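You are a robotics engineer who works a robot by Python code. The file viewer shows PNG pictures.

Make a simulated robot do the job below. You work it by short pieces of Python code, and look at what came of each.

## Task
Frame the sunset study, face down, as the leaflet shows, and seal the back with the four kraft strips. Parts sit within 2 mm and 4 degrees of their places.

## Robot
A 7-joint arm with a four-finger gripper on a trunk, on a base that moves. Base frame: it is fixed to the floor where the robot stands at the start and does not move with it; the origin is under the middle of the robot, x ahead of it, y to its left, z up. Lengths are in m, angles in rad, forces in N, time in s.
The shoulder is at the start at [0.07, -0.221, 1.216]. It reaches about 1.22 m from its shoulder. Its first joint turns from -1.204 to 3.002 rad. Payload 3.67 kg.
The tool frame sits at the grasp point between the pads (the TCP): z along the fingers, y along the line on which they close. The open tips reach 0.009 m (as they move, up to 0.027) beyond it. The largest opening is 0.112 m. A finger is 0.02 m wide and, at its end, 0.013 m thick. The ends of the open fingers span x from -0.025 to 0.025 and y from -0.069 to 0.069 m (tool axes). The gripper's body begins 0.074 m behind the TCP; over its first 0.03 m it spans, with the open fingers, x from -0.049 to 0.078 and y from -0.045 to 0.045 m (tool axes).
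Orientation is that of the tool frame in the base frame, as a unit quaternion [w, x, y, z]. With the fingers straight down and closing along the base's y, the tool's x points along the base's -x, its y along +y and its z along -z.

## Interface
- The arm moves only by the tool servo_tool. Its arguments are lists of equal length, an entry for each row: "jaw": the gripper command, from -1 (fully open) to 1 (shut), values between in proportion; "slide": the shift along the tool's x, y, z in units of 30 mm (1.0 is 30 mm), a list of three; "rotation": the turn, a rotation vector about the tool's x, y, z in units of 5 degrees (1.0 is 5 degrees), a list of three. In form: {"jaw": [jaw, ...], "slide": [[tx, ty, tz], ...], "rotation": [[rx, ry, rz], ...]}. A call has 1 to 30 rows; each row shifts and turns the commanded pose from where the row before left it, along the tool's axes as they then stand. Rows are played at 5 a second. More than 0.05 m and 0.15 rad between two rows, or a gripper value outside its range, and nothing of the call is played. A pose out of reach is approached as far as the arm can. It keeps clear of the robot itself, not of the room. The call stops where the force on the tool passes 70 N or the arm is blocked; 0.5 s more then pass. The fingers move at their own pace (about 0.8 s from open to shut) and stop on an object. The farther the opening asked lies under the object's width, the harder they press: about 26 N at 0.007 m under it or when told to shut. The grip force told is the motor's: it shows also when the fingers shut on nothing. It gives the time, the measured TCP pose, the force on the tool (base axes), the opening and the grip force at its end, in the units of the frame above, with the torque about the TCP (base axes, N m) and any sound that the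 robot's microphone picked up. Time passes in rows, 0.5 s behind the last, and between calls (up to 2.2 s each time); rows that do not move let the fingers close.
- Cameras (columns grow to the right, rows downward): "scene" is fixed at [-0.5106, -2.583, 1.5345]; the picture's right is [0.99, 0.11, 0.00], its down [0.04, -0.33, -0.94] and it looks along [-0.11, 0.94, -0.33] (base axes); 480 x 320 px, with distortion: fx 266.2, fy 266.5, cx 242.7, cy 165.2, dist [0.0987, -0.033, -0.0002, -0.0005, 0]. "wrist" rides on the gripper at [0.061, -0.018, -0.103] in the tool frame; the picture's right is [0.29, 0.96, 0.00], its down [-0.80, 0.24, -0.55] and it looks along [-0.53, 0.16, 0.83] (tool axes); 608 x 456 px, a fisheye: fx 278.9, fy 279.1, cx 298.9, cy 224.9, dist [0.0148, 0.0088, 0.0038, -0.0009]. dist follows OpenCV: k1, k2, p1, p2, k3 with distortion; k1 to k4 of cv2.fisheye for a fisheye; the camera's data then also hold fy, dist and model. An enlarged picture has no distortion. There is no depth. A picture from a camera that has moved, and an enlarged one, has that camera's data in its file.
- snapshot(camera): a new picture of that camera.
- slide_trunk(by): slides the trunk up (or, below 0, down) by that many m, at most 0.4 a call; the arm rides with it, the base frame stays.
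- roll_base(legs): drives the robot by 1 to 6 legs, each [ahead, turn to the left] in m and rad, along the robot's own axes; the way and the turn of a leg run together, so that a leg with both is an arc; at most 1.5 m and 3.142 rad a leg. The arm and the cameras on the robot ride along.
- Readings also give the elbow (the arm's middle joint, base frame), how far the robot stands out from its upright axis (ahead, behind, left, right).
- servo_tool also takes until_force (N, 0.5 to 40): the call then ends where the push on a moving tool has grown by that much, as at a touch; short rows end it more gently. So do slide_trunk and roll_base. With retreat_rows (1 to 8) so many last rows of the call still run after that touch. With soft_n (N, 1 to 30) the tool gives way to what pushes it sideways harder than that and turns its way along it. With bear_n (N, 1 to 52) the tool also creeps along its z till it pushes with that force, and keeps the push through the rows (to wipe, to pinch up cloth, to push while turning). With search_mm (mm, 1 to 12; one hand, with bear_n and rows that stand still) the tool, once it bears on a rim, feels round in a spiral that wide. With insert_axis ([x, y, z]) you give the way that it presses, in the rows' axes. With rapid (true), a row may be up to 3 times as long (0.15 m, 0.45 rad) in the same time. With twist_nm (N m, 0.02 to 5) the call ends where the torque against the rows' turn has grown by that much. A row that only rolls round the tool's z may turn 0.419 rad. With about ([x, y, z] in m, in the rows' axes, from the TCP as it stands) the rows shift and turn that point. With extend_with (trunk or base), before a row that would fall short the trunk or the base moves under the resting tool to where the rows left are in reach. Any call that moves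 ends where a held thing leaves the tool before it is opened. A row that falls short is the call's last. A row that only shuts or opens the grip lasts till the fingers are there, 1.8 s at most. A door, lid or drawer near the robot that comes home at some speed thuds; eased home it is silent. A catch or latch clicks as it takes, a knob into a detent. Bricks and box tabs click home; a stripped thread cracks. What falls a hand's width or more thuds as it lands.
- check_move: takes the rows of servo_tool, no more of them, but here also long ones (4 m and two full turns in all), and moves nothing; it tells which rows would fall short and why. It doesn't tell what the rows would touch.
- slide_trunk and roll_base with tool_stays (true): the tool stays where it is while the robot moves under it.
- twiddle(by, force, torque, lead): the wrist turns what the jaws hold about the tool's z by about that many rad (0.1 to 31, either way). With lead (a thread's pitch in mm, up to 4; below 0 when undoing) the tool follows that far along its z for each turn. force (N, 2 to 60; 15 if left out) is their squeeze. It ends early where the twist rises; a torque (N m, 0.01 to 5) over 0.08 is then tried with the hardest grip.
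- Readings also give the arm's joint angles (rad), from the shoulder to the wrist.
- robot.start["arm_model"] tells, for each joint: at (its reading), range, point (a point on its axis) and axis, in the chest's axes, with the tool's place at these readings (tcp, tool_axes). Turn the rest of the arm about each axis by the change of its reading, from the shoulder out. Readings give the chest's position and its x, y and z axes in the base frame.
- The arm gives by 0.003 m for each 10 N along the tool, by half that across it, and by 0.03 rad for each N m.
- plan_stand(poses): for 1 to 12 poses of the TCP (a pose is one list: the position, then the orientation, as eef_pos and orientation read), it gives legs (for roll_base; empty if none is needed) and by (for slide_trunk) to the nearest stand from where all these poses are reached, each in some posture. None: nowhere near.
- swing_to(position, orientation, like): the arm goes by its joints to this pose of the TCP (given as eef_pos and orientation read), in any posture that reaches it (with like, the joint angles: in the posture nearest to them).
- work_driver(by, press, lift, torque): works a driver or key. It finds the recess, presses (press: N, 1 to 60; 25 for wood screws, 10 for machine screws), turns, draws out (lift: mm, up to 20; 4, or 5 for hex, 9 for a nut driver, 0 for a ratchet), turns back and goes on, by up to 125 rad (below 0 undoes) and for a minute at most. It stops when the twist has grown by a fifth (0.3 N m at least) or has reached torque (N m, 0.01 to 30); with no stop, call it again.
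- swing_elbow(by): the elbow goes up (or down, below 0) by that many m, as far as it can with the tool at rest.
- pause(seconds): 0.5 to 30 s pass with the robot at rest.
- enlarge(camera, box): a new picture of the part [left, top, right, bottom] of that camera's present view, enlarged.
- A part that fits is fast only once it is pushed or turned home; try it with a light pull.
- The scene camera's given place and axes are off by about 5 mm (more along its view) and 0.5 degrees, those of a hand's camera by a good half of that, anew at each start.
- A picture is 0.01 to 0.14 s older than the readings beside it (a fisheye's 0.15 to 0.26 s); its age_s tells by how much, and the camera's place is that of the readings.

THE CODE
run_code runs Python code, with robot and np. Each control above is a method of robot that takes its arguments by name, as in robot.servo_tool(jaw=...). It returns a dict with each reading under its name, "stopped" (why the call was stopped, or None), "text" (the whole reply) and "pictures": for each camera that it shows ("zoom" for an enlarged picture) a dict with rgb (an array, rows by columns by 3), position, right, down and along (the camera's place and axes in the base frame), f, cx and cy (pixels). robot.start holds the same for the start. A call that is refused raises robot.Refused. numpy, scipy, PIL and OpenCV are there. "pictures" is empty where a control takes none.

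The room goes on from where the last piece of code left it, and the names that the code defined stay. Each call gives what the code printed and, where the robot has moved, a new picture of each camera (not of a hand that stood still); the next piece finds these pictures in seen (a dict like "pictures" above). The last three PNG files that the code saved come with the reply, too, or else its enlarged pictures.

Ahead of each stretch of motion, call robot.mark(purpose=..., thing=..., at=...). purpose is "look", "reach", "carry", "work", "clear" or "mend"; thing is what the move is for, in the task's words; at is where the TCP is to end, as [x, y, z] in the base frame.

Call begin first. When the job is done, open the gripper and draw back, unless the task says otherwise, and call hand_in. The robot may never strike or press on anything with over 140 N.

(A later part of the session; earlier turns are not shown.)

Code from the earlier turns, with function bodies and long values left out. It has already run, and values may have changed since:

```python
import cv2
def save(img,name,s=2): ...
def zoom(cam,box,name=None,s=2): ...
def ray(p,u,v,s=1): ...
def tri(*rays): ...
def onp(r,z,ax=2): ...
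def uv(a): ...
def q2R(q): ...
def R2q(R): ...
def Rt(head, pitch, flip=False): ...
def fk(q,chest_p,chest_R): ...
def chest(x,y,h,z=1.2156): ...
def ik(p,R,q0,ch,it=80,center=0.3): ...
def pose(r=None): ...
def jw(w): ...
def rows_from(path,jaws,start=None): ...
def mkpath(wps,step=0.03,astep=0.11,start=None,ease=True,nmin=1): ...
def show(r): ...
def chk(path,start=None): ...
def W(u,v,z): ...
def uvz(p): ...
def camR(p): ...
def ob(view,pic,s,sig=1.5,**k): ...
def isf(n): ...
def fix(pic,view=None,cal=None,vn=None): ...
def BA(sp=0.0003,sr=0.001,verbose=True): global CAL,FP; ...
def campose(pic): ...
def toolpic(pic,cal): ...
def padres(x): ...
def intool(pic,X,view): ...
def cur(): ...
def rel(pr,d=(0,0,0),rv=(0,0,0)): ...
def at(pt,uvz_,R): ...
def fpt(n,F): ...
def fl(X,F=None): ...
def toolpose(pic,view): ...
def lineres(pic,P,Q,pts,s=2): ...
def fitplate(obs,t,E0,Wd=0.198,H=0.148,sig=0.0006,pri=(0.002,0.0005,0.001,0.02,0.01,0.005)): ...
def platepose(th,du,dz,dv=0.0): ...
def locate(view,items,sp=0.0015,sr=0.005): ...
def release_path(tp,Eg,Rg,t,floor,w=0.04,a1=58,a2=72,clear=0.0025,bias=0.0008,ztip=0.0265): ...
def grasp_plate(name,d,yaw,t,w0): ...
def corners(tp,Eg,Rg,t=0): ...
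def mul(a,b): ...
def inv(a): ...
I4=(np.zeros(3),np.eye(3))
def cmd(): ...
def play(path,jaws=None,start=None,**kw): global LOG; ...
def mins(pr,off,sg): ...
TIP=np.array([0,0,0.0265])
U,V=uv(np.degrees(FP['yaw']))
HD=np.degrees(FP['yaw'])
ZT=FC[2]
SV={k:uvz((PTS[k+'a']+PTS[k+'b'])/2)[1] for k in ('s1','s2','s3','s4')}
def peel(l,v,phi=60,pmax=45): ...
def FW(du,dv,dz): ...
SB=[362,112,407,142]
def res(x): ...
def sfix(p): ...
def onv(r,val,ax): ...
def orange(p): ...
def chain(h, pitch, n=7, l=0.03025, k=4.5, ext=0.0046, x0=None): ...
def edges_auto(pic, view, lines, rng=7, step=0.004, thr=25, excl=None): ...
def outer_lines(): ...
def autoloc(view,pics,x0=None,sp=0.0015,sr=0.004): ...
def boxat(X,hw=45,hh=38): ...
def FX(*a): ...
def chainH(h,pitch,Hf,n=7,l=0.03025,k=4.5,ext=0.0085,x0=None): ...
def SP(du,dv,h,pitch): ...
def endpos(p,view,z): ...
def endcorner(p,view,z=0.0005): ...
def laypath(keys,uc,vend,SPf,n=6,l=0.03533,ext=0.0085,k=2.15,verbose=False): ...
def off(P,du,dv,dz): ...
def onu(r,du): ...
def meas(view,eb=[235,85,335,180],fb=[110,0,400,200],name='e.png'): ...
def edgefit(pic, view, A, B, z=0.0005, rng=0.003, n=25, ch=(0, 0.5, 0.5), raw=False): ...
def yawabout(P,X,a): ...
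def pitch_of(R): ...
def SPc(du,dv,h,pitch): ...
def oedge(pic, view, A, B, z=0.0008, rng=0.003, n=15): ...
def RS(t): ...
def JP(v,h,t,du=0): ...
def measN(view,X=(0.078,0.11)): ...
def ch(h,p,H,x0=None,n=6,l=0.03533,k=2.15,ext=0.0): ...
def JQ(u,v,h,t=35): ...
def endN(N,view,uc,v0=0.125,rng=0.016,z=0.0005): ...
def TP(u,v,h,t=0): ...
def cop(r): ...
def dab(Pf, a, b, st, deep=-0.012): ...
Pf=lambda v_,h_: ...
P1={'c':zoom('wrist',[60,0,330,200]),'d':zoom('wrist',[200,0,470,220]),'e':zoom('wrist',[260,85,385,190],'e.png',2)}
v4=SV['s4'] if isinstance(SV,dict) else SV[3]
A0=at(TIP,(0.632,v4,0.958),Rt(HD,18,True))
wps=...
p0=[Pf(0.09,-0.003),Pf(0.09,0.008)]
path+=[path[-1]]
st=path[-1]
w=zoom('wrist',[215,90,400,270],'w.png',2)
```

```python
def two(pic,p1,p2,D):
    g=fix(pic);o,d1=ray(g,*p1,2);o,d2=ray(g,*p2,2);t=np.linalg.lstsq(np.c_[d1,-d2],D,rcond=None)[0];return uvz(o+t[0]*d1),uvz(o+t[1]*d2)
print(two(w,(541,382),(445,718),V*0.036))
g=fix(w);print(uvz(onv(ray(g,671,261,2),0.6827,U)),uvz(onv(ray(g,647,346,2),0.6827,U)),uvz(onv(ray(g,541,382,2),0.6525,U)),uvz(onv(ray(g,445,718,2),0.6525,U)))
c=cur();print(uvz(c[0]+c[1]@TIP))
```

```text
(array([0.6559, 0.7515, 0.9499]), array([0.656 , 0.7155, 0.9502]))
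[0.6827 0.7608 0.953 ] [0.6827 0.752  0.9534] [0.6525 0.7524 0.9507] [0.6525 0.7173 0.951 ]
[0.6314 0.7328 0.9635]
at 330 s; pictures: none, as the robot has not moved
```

```python
v4=0.7338;st=cur()
G4=at(TIP,(0.6788,v4,0.9535),Rt(HD,8,True))
path=mkpath([at(TIP,(0.650,v4,0.9535),Rt(HD,11,True)),G4],step=0.008,astep=0.05,start=st)
chk(path,st)
r=play(path,jw(0.024),start=st,until_force=5);st=path[-1]
w=zoom('wrist',[215,90,400,270],'w0.png',2)
if not r['stopped']:
    r=play([st]*3,1,start=st)
w=zoom('wrist',[215,90,400,270],'w.png',2)
s=zoom('scene',[350,108,390,135],'s.png',2.5)
```

```text
9 rows: every row is in reach
t 333.0 pos [0.5245 0.8282 0.9547] uvz [0.6503 0.7335 0.9547] pitch 7.98 xhead 9.24 xz 0.24 F [-0.2, -0.2, 0.4] T [0.0, -0.01, 0.03] open 0.0237 grip 0.0 stopped None
    joint angles: [1.625, -0.337, 0.827, 0.909, 0.761, 1.614, 0.555] | joints allow a turn about the tool's z of: [2.967, -1.222]
    meas [-0.0967  0.4036  0.0215] meas-target [-0.0015 -0.0004 -0.003 ] [ 0.0042  0.0001 -0.0058]
t 334.2 pos [0.5258 0.8284 0.9569] uvz [0.6516 0.7335 0.9569] pitch 7.64 xhead 8.90 xz 0.19 F [0.1, 0.3, 3.4] T [-0.04, -0.16, -0.12] open 0.0006 grip 20.5 stopped None
    mean force: [0.37, 0.2, 2.83] | joint angles: [1.627, -0.337, 0.824, 0.908, 0.759, 1.616, 0.552] | joints allow a turn about the tool's z of: [2.967, -1.222]
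    meas [-0.0961  0.4035  0.0255] meas-target [-0.0009 -0.0005  0.0009] [ 0.0028 -0.0052 -0.004 ]
at 334 s; pictures: scene, wrist, w0.png, w.png, s.png
```

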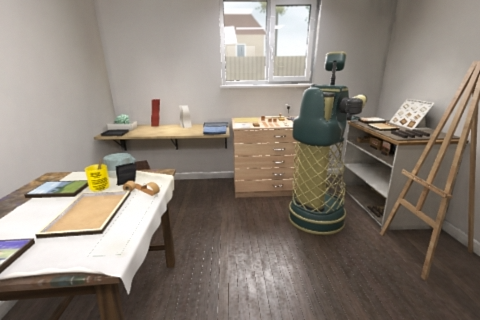

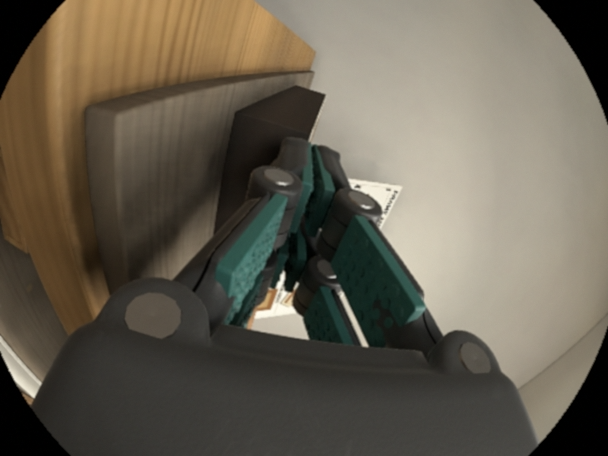

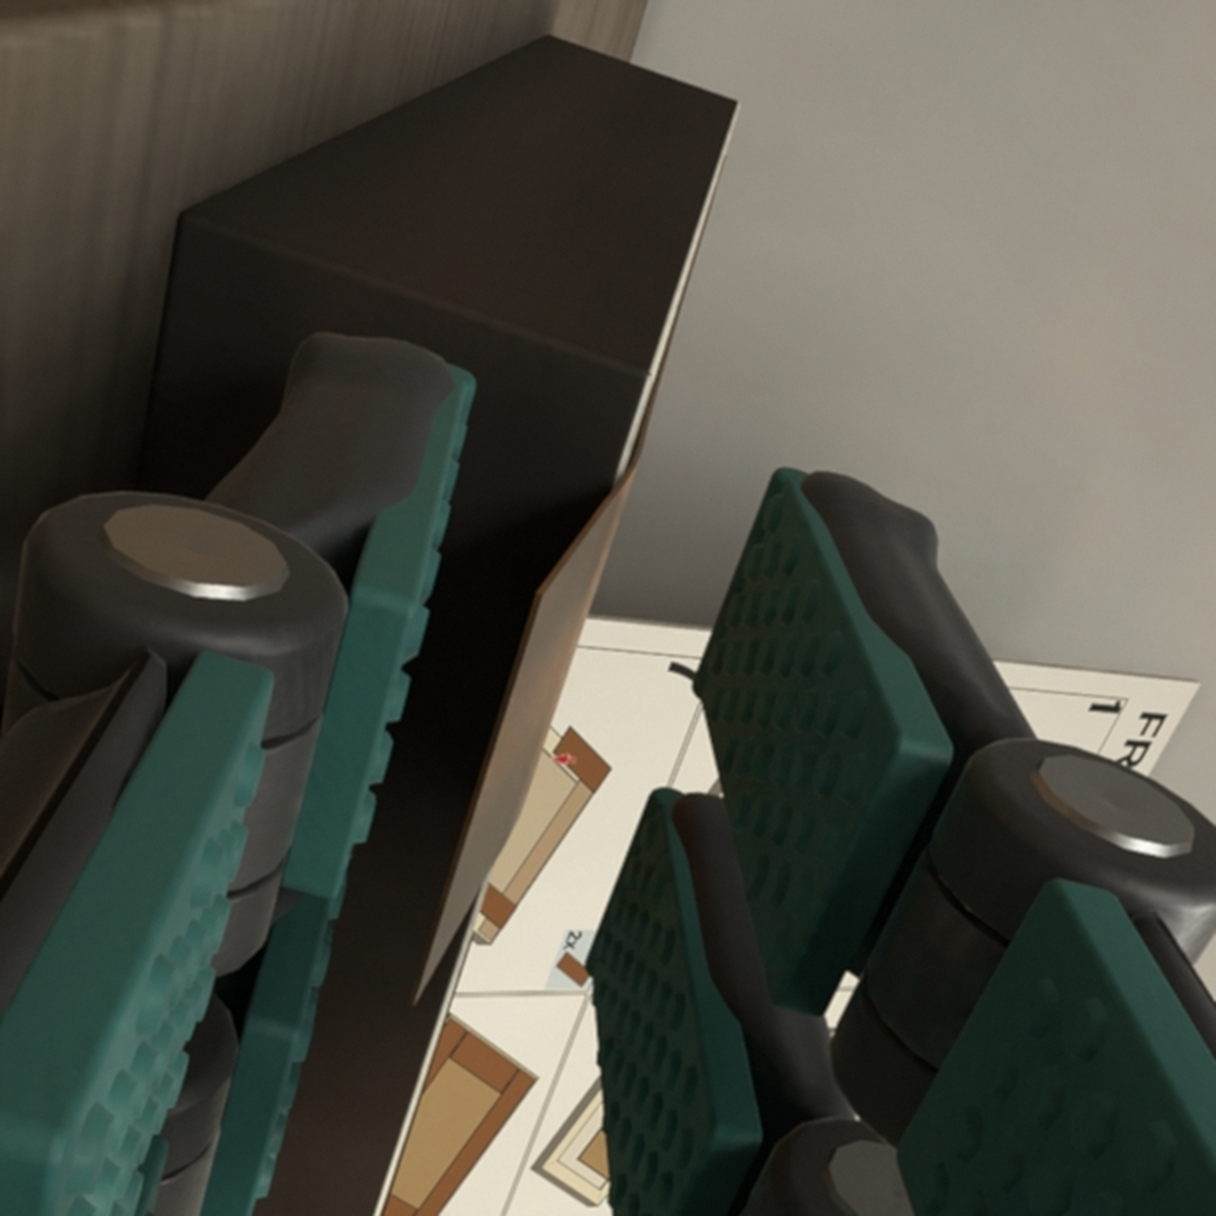

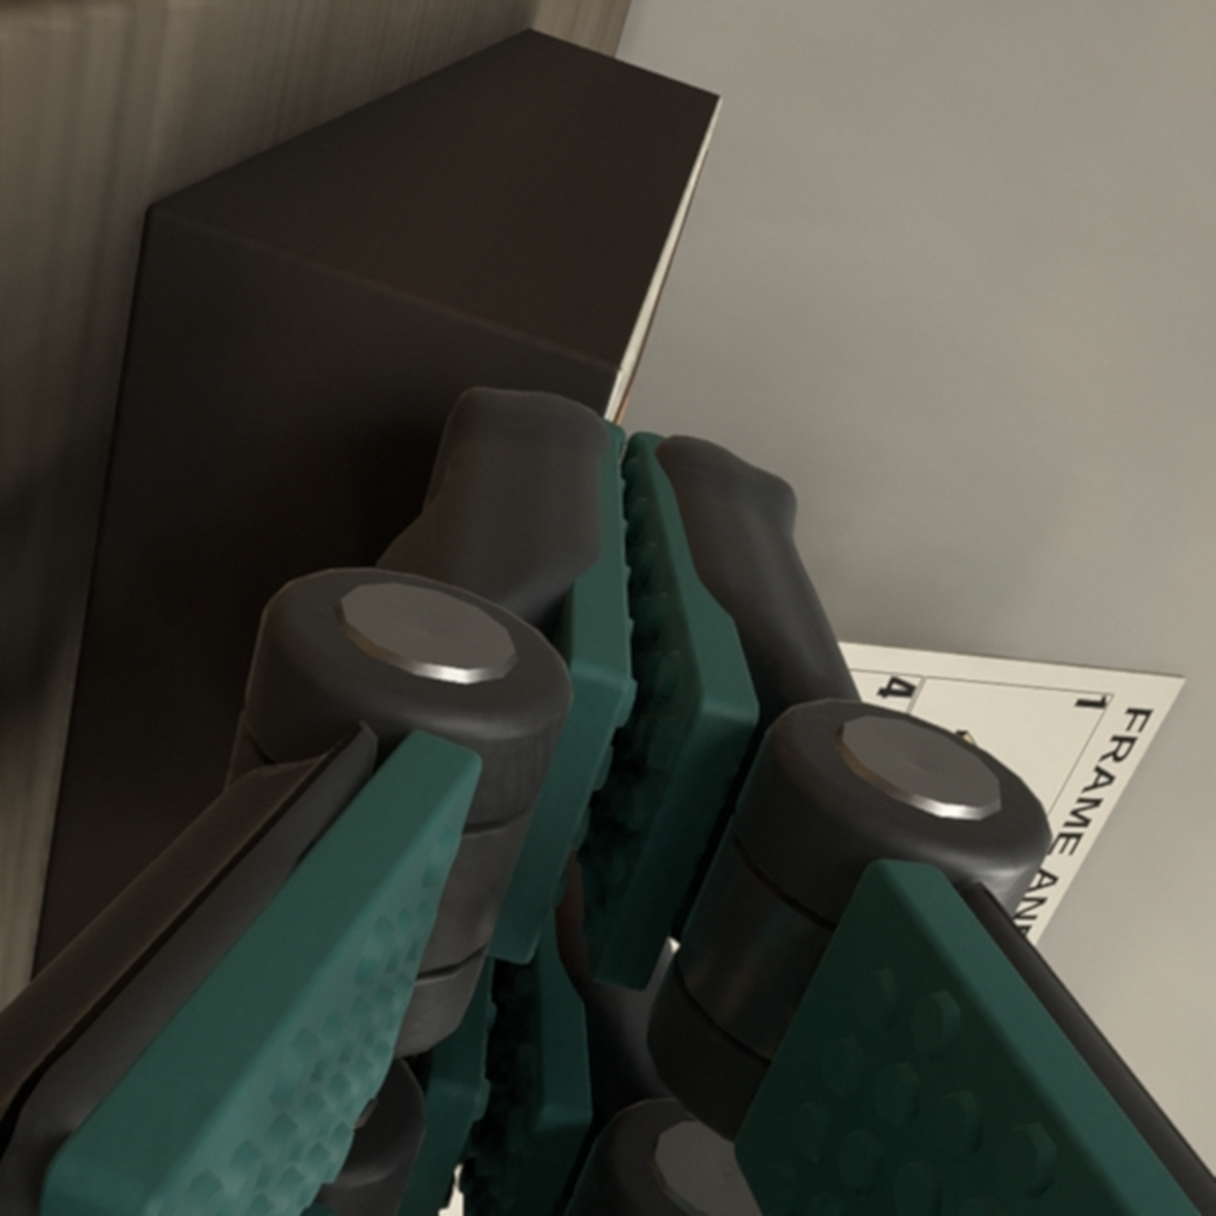

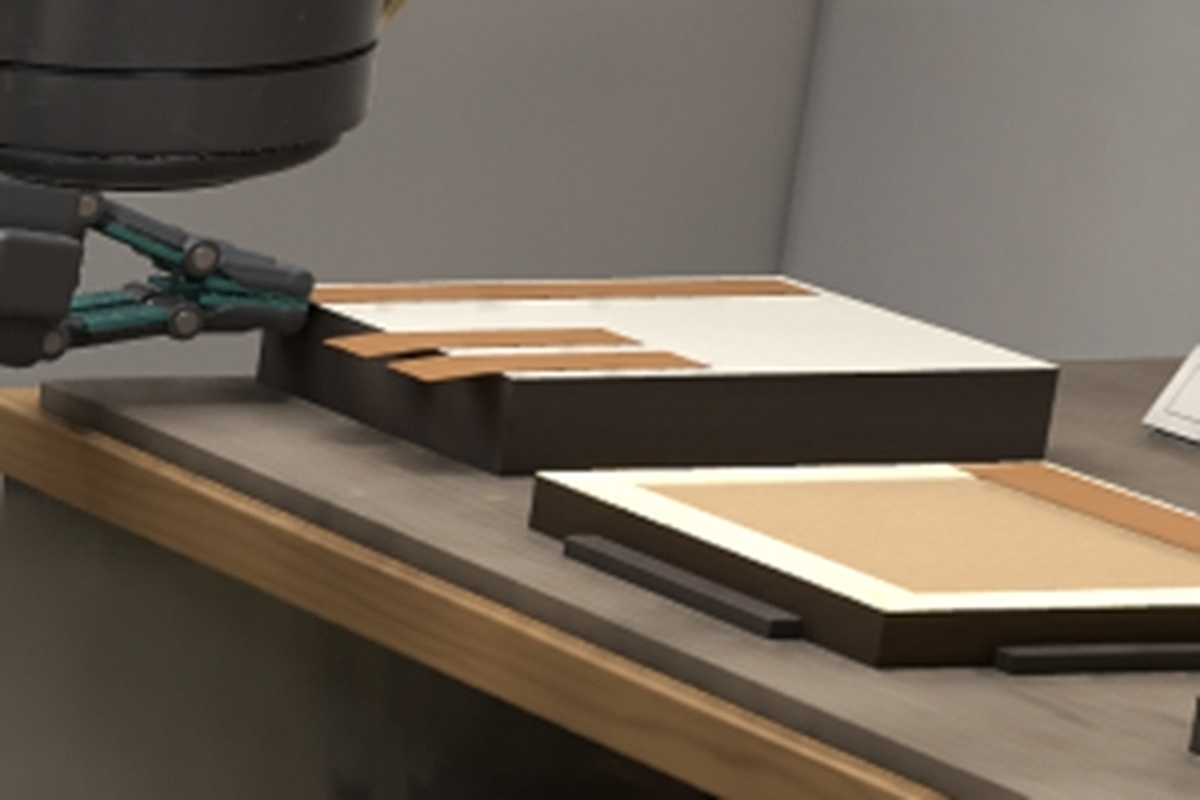

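```python
robot.mark(purpose='carry',thing='second long kraft strip',at=[float(x) for x in SP(-0.078,-0.09,0.032,43)[0]])
path=[off(st,0,0,0.002),off(st,0.0002,0,0.005),off(st,0.001,0,0.009),off(st,0.003,0,0.013)]
r=play(path,1,start=st,until_force=9)
if not r['stopped']:
    st=path[-1]
    path=mkpath([peel(0.035,v4),peel(0.07,v4),peel(0.12,v4),peel(0.17,v4),at(TIP,(0.785,v4,1.125),Rt(HD,52,True))],step=0.012,astep=0.06,start=st)
    path+=[path[-1]]
    chk(path,st)
    r=play(path,1,start=st);st=path[-1]
s=zoom('scene',[350,95,400,135],'s.png',2.5)
```

```text
t 335.4 pos [0.5273 0.8294 0.9679] uvz [0.6533 0.7343 0.9679] pitch 8.22 xhead 9.03 xz 0.02 F [-2.2, -0.3, 1.0] T [-0.08, -0.03, 0.05] open 0.0006 grip 20.1 stopped None
    joint angles: [1.644, -0.33, 0.834, 0.92, 0.768, 1.616, 0.543] | joints allow a turn about the tool's z of: [2.967, -1.222]
    meas [-0.0941  0.4041  0.0357] meas-target [-0.0019  0.0001 -0.0019] [ 0.0012  0.0025 -0.0047]
25 rows: every row is in reach
t 340.6 pos [0.6407 0.8447 1.1432] uvz [0.7677 0.7312 1.1432] pitch 51.97 xhead 8.78 xz 0.32 F [-0.2, -0.1, 0.0] T [-0.01, -0.01, 0.02] open 0.0006 grip 20.2 stopped None
    joint angles: [1.775, -0.19, 1.288, 0.578, 1.293, 1.454, -0.14] | joints allow a turn about the tool's z of: [3.142, -2.793]
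    meas [0.0208 0.4017 0.2106] meas-target [-0.0001 -0.0022 -0.0027] [ 0.0058  0.0009 -0.011 ]
at 341 s; pictures: scene, wrist, s.png
```

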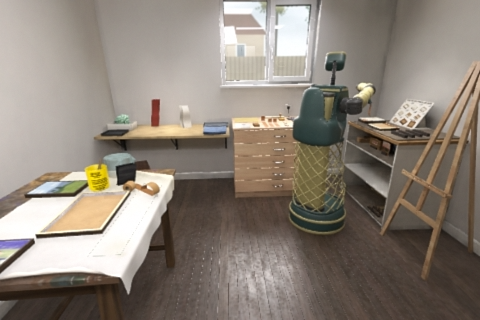

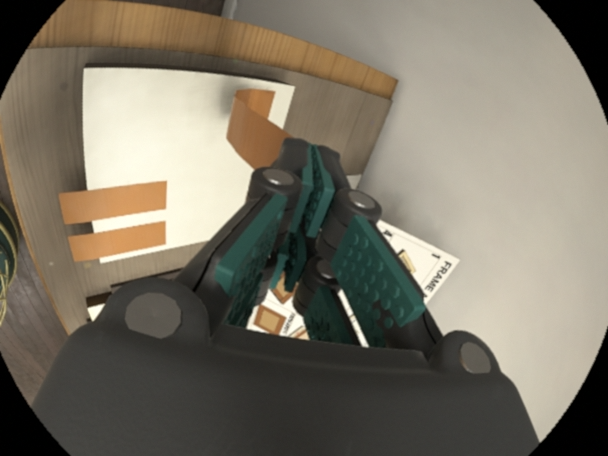

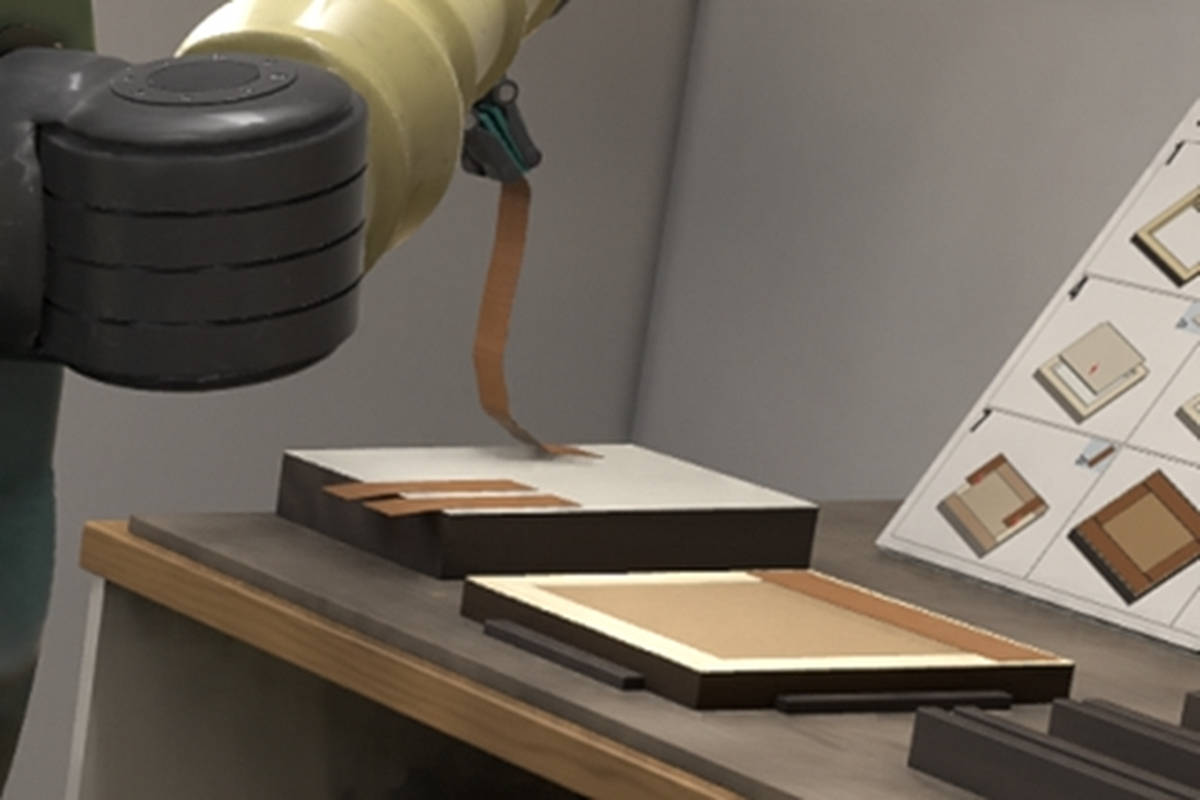

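```python
def smooth(wps,n,start):
    P=mkpath(wps,step=0.001,astep=0.004,start=start,ease=False);P=[start]+P;t=np.arange(1,n+1)/n;s_=10*t**3-15*t**4+6*t**5
    s_=0.5*s_+0.5*(t-np.sin(2*np.pi*t)/(2*np.pi))
    return [P[int(round(x*(len(P)-1)))] for x in s_]
pa=[at(TIP,(u_,v4,z_),Rt(HD,p_,True)) for u_,z_,p_ in [(0.788,1.130,53),(0.794,1.139,54),(0.800,1.148,55),(0.806,1.156,56),(0.811,1.162,57),(0.815,1.167,58),(0.818,1.170,58),(0.820,1.1725,58),(0.821,1.175,58),(0.821,1.179,58),(0.821,1.186,58)]]
UC=-0.078
pb=smooth([at(TIP,(0.80,0.69,1.197),Rt(HD+15,59,True)),at(TIP,(0.715,0.54,1.19),Rt(HD+72,64,True)),SP(UC+0.014,0.135,0.228,66)],19,pa[-1])
chk(pa+pb,st)
r=play(pa+pb,1,start=st);st=pb[-1]
r=play([st],1,start=st)
Q0={'f':zoom('wrist',[100,60,400,300],'f.png',2)}
s=zoom('scene',[360,112,385,130],'s.png',2.5)
```

```text
30 rows: would fall short: row 5, 6, 7, 8, 9, 10, 11, 12, 13, 14 (row 5: the arm is stretched; short by 0.004 m and 0.0 rad; another posture of the arm reaches the last pose; with extend_with the robot looks for a place from which the rows are in reach)
Traceback (most recent call last):
  File "code143", line 9, in <module>
    r=play(pa+pb,1,start=st);st=pb[-1]
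  File "code41", line 18, in play
    r=play0(path,jaws,start=start,**kw);m=cur()
  File "code9", line 33, in play
    r=robot.servo_tool(**a,**kw);last=r;JAW=a['jaw'][-1]
Refused: row 20 steps farther than a row can; nothing moved
at 341 s; pictures: scene, wrist
```

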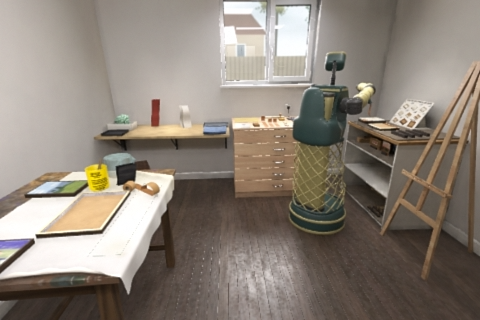

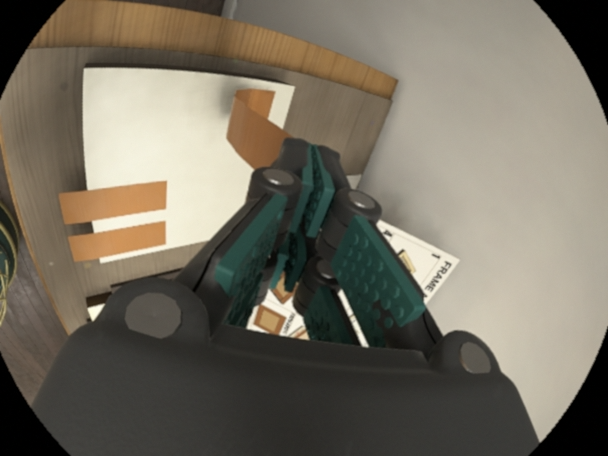

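```python
def go(path,jaws,st,**kw):
    for i in range(0,len(path),30):
        t=chk(path[i:i+30],st)
        if 'every row is in reach' not in t: raise Exception('reach')
    return play(path,jaws,start=st,**kw)
pa=[at(TIP,(0.785,v4-d_,z_),Rt(HD,52,True)) for d_,z_ in [(0,1.130),(0,1.140),(0.001,1.150),(0.004,1.158),(0.009,1.164),(0.015,1.168),(0.022,1.171),(0.030,1.174),(0.039,1.178)]]
P=[pa[-1]]+mkpath([at(TIP,(0.775,0.655,1.196),Rt(HD+14,54,True)),at(TIP,(0.712,0.53,1.19),Rt(HD+72,63,True)),SP(UC+0.014,0.135,0.228,66)],step=0.001,astep=0.004,start=pa[-1],ease=False)
wv=np.r_[np.linspace(0.5,1,5),np.ones(7),np.linspace(1,0,10)[1:-1]];ss=np.cumsum(wv)/wv.sum()
pb=[P[int(round(x*(len(P)-1)))] for x in ss]
path=pa+pb+[pb[-1]]
r=go(path,1,st);st=path[-1]
Q0={'f':zoom('wrist',[100,60,400,300],'f.png',2)}
s=zoom('scene',[360,112,385,130],'s.png',2.5)
```

```text
30 rows: every row is in reach
t 346.7 pos [0.6017 0.555  1.1816] uvz [0.6828 0.4515 1.1816] pitch 65.80 xhead -260.96 xz 0.06 F [0.9, 1.0, -0.7] T [-0.01, 0.0, -0.01] open 0.0006 grip 21.0 stopped None
    joint angles: [1.81, 0.658, 1.569, 1.688, 1.728, 1.271, -1.45] | joints allow a turn about the tool's z of: [4.538, -1.571]
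    meas [-0.0669  0.1223  0.2497] meas-target [-0.0029 -0.0019 -0.0025] [ 0.0059  0.0023 -0.0028]
at 347 s; pictures: scene, wrist, f.png, s.png
```

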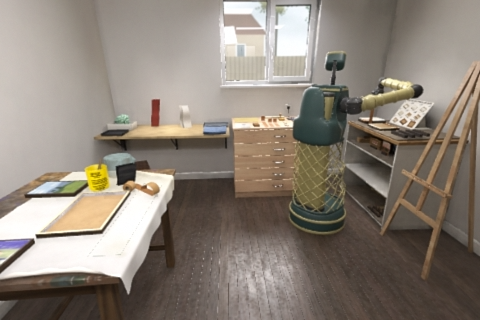

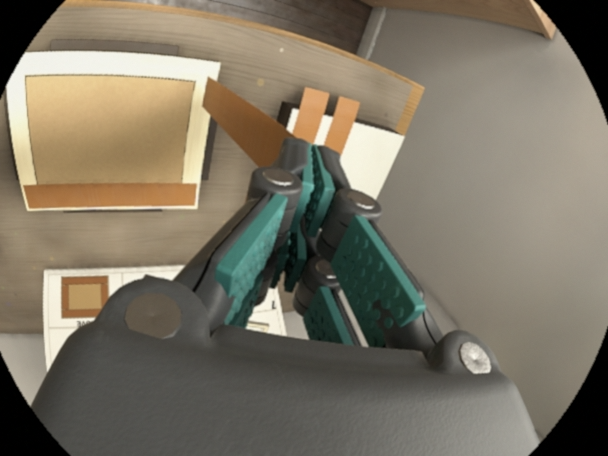

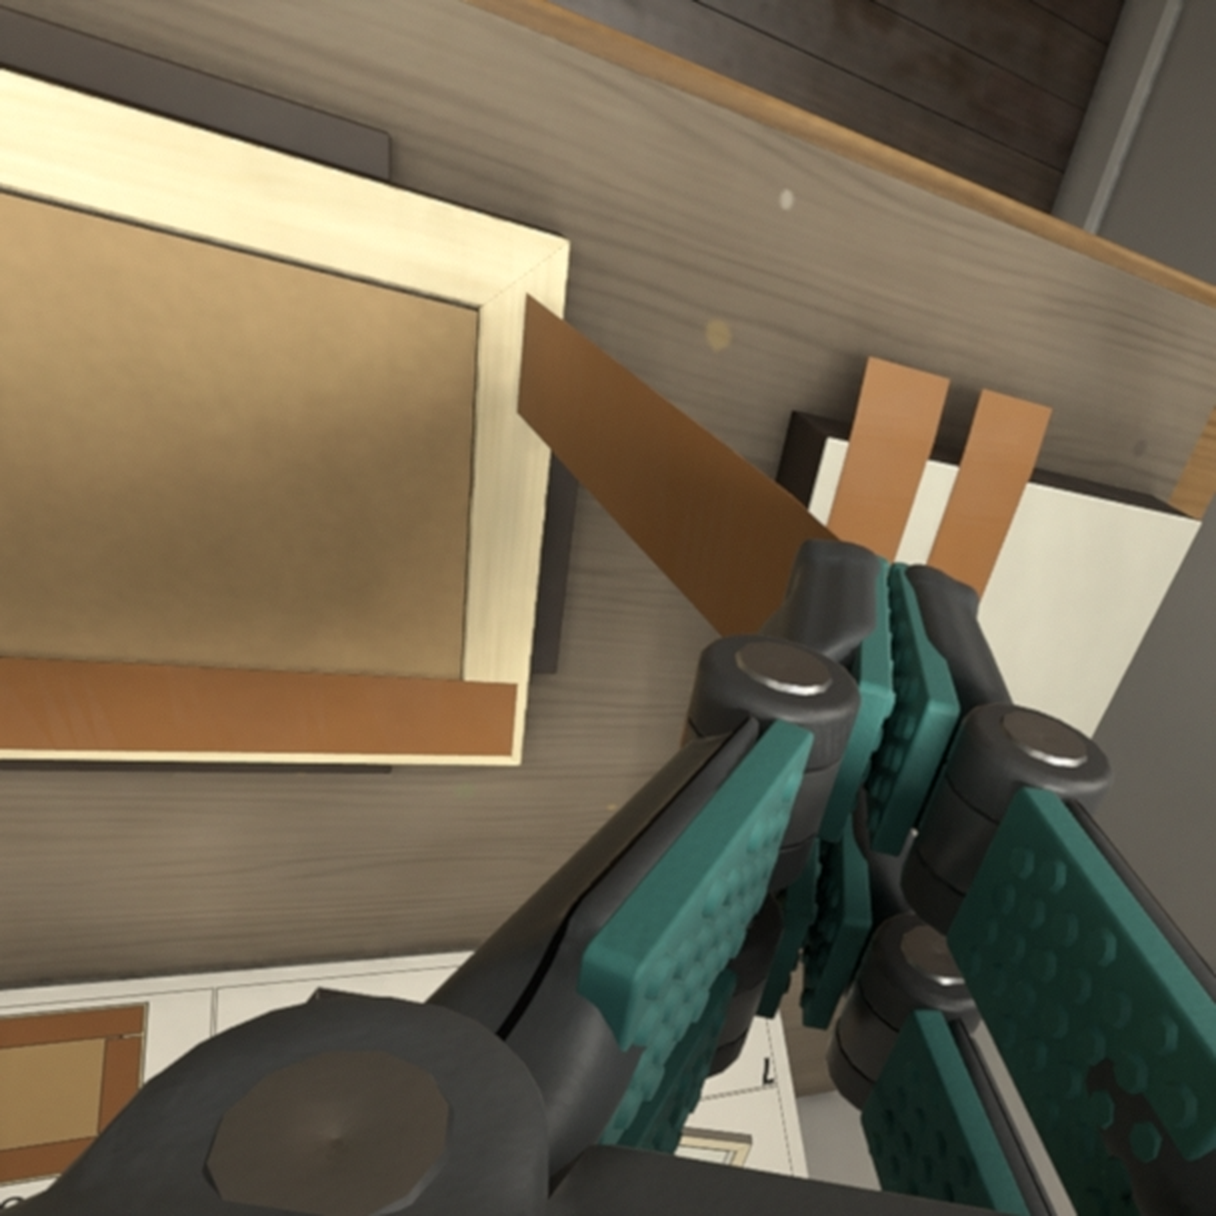

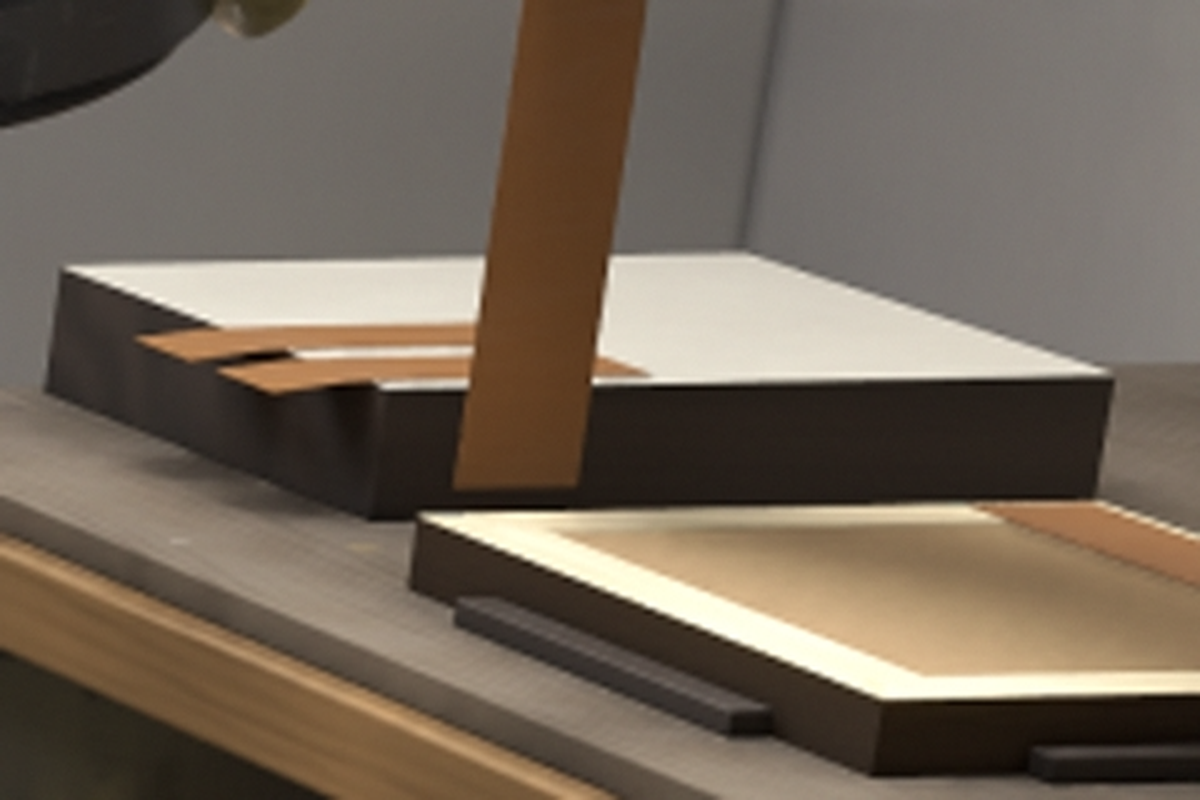

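```python
Q0={'f':zoom('wrist',[20,30,250,230],'f.png',2)}
tq0=autoloc('Q0',[Q0['f']],sp=0.003,sr=0.006)
def hangend(p,view,z):
    m=cv2.morphologyEx(orange(p),cv2.MORPH_OPEN,np.ones((3,3)));n,lab,st_,_=cv2.connectedComponentsWithStats(m);k=1+np.argmax(st_[1:,4]);ys,xs=np.nonzero(lab==k);k=np.argmin(ys+0.3*xs);return fl(onp(ray(fix(p,view),xs[k],ys[k]),ZT+z))
for i in range(5):
    p=zoom('wrist',[190,60,290,150],'e.png',2);print(hangend(p,'Q0',0.007),p['age_s'])
```

```text
autoloc [('o_nl__o_nh', 62, 62, 0.02), ('o_fl__o_fh', 62, 62, 0.09), ('o_nl__o_fl', 49, 49, -0.02), ('o_nh__o_fh', 39, 39, 0.11)]
 true-meas [ 0.0028  0.0011 -0.0008] [-0.0023 -0.0014 -0.005 ] tip [-0.0641  0.1343  0.2247] x axis [-1.      0.0078  0.0008]
[-0.0826  0.1126  0.007 ] 0.206
[-0.0826  0.1126  0.007 ] 0.206
[-0.0816  0.1149  0.007 ] 0.206
[-0.0812  0.1125  0.007 ] 0.206
[-0.0826  0.1126  0.007 ] 0.206
at 347 s; pictures: f.png, e.png
```

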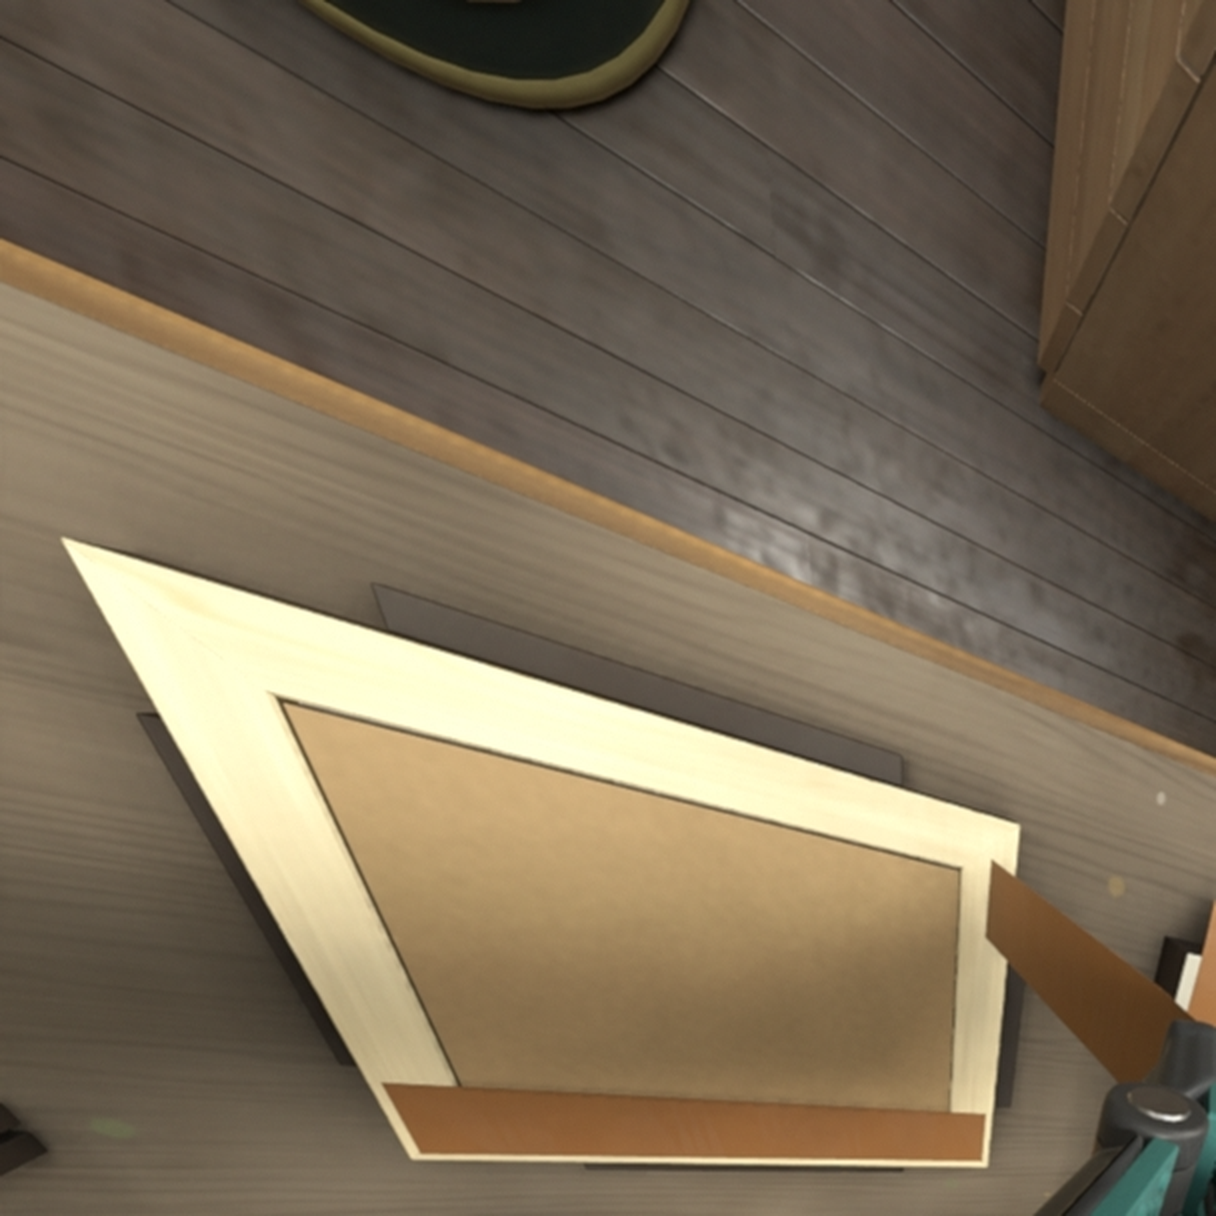

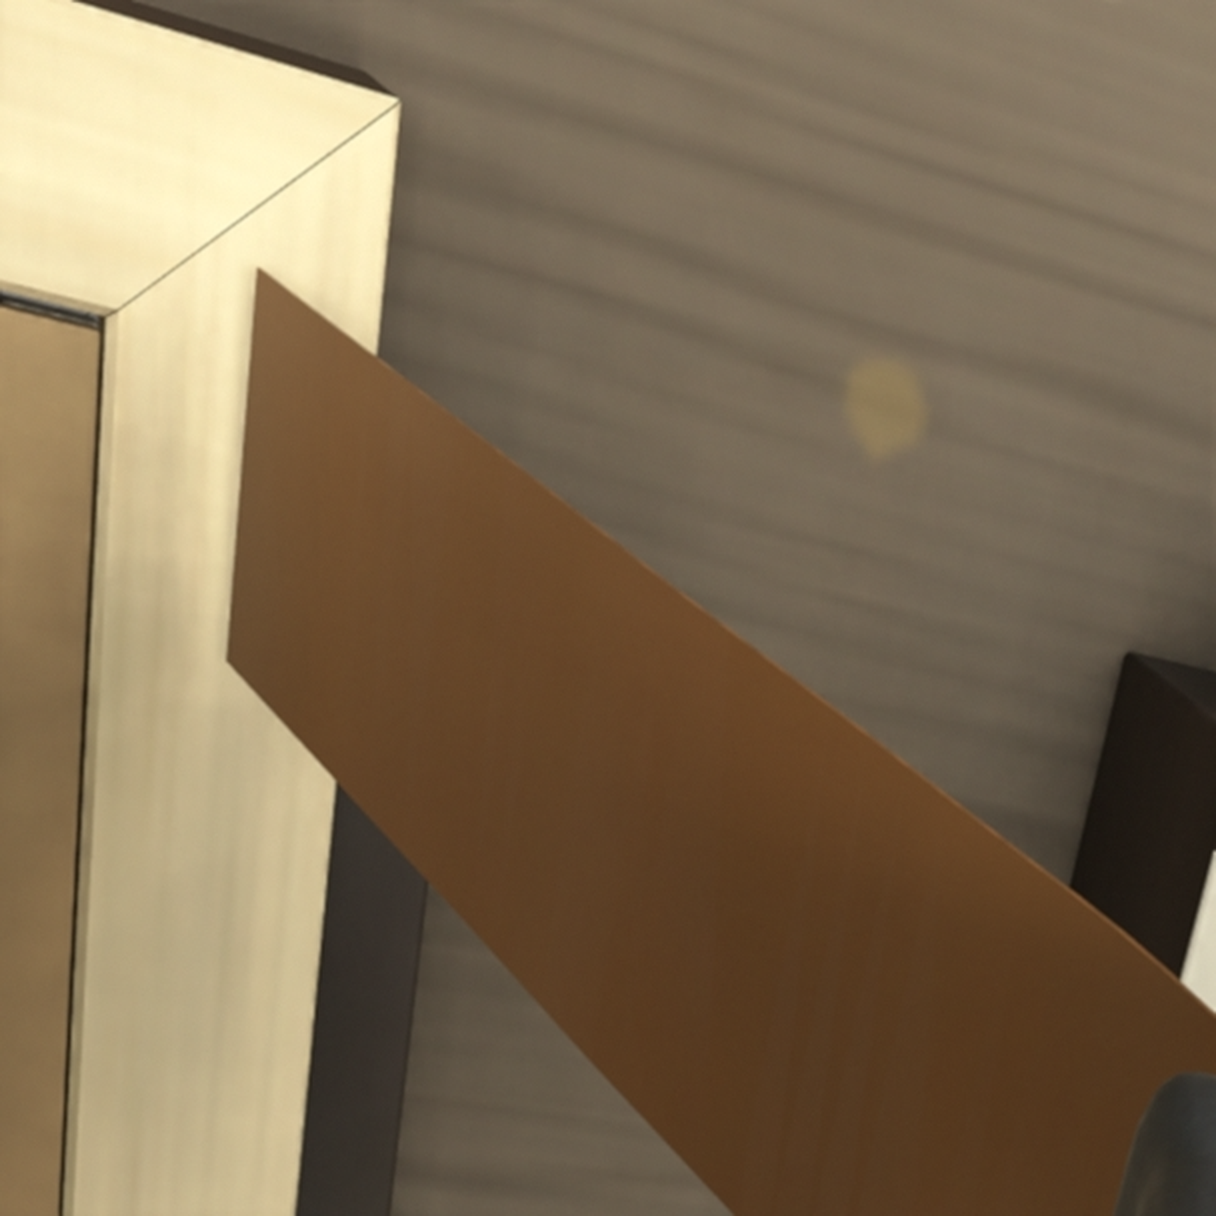

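```python
for H in (0,0.25,0.5):
    a,sp,N=ch(0.3,66,H,ext=0.0085);print(H,'hang',np.degrees(a).round(0),round(sp,4),round(0.03533*np.sin(a).sum()+0.0078,4))
for h in (0.21,0.205,0.2,0.195,0.19,0.185,0.18,0.175,0.17,0.165,0.16,0.155,0.15):
    print('%.3f'%h,' | '.join('%6.3f %3.0f %5.2f'%(sp,np.degrees(a[-1]),min(99,abs(H/N))) for H in (-0.2,0,0.2,0.35,0.5) for a,sp,N in [ch(h,66,H,x0=np.radians([85,85,80,70,45,20]),ext=0.0085)]))
```

```text
0 hang [84. 89. 90. 90. 90. 90.] 0.0083 0.2196
0.25 hang [82. 85. 85. 83. 80. 77.] 0.0327 0.2175
0.5 hang [80. 82. 81. 77. 71. 65.] 0.055 0.2122
0.210  0.045  53  0.11 |  0.052  55  0.00 |  0.057  58  0.22 |  0.059  59  0.63 |  0.061  61  2.55
0.205  0.054  45  0.12 |  0.062  47  0.00 |  0.067  49  0.19 |  0.069  51  0.46 |  0.071  52  1.04
0.200  0.062  38  0.12 |  0.069  40  0.00 |  0.074  42  0.18 |  0.077  44  0.40 |  0.080  46  0.76
0.195  0.069  31  0.12 |  0.076  34  0.00 |  0.081  36  0.17 |  0.084  38  0.36 |  0.087  39  0.64
0.190  0.074  26  0.12 |  0.081  28  0.00 |  0.087  31  0.16 |  0.090  32  0.33 |  0.093  34  0.57
0.185  0.079  20  0.12 |  0.086  23  0.00 |  0.092  25  0.16 |  0.096  27  0.31 |  0.099  29  0.52
0.180  0.083  15  0.12 |  0.091  18  0.00 |  0.097  20  0.15 |  0.100  22  0.30 |  0.104  24  0.48
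0.175  0.087  10  0.12 |  0.095  13  0.00 |  0.101  16  0.15 |  0.105  18  0.28 |  0.108  19  0.45
0.170  0.091   6  0.12 |  0.098   9  0.00 |  0.104  11  0.14 |  0.108  13  0.27 |  0.112  15  0.43
0.165  0.094   2  0.12 |  0.101   4  0.00 |  0.108   7  0.14 |  0.112   9  0.26 |  0.115  11  0.41
0.160  0.099   0  0.11 |  0.104   0  0.00 |  0.111   3  0.14 |  0.115   5  0.25 |  0.119   7  0.39
0.155  0.106   0  0.10 |  0.110   0  0.00 |  0.114   0  0.13 |  0.118   1  0.25 |  0.121   3  0.37
0.150  0.112   0  0.09 |  0.116   0  0.00 |  0.120   0  0.11 |  0.122   0  0.22 |  0.124   0  0.36
at 347 s; pictures: none, as the robot has not moved
```

```python
pts=[(0.138,0.2247),(0.145,0.2245),(0.152,0.223),(0.158,0.219),(0.160,0.215),(0.157,0.213),(0.150,0.213),(0.141,0.213),(0.132,0.213),(0.123,0.213),(0.114,0.213),(0.104,0.2127),(0.093,0.2115),(0.082,0.2095),(0.071,0.2063),(0.060,0.2018),(0.050,0.1967),(0.041,0.1913),(0.034,0.1855),(0.029,0.180),(0.0255,0.176),(0.0245,0.1745)]
path=[SP(UC+0.014,v_,h_,66) for v_,h_ in pts];path+=[path[-1]]*2
r=go(path,1,tq0);st=path[-1]
def measQ(view,uc,z=0.0005,v0=0.125,rng=0.016):
    N={'f':zoom('wrist',[90,20,350,250]),'e':zoom('wrist',boxat(FX(uc-0.008,0.115,0),42,42),'e.png',2)}
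    t=autoloc(view,[N['f']],sp=0.003,sr=0.006)
    e=oedge(N['e'],view,(uc-0.012,v0),(uc+0.008,v0),rng=rng,n=5,z=z);ve=np.median(e[:,1])
    e=oedge(N['e'],view,(uc-0.014,ve),(uc+0.012,ve),rng=0.0015,n=27,z=z);pf=np.polyfit(e[:,0]-uc,e[:,1],1)
    q=oedge(N['e'],view,(uc-0.018,ve-0.009),(uc-0.018,ve-0.002),rng=0.004,n=7,z=z)
    print('END v %.4f yaw %.4f  u centre %.4f'%(pf[1],pf[0],np.median(q[:,0])+0.018));return N,t
Q1,tq1=measQ('Q1',UC+0.014,z=-0.001)
s=zoom('scene',[360,112,385,130],'s.png',2.5)
```

```text
24 rows: every row is in reach
t 351.6 pos [0.6169 0.4472 1.1336] uvz [0.6805 0.3427 1.1336] pitch 66.35 xhead -260.59 xz 0.14 F [-0.2, 0.2, -0.1] T [0.01, 0.02, -0.02] open 0.0006 grip 19.9 stopped None
    mean force: [-0.19, 0.07, -0.32] | joint angles: [1.78, 0.874, 1.543, 1.904, 1.702, 1.241, -1.466] | joints allow a turn about the tool's z of: [4.538, -1.396]
    meas [-0.0647  0.0127  0.1998] meas-target [-0.0007 -0.001   0.0011] [-0.0041  0.0038  0.0059]
autoloc [('o_nl__o_nh', 62, 62, -0.07), ('o_fl__o_fh', 41, 41, 0.08), ('o_nl__o_fl', 49, 49, -0.01), ('o_nh__o_fh', 20, 8, 1.8)]
 true-meas [ 0.0004 -0.0004 -0.001 ] [ 0.0018 -0.0022 -0.0025] tip [-0.0644  0.0231  0.1746] x axis [-1.     -0.0034  0.0016]
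END v 0.1289 yaw 0.0119  u centre -0.0657
at 352 s; pictures: scene, wrist, e.png, s.png
```

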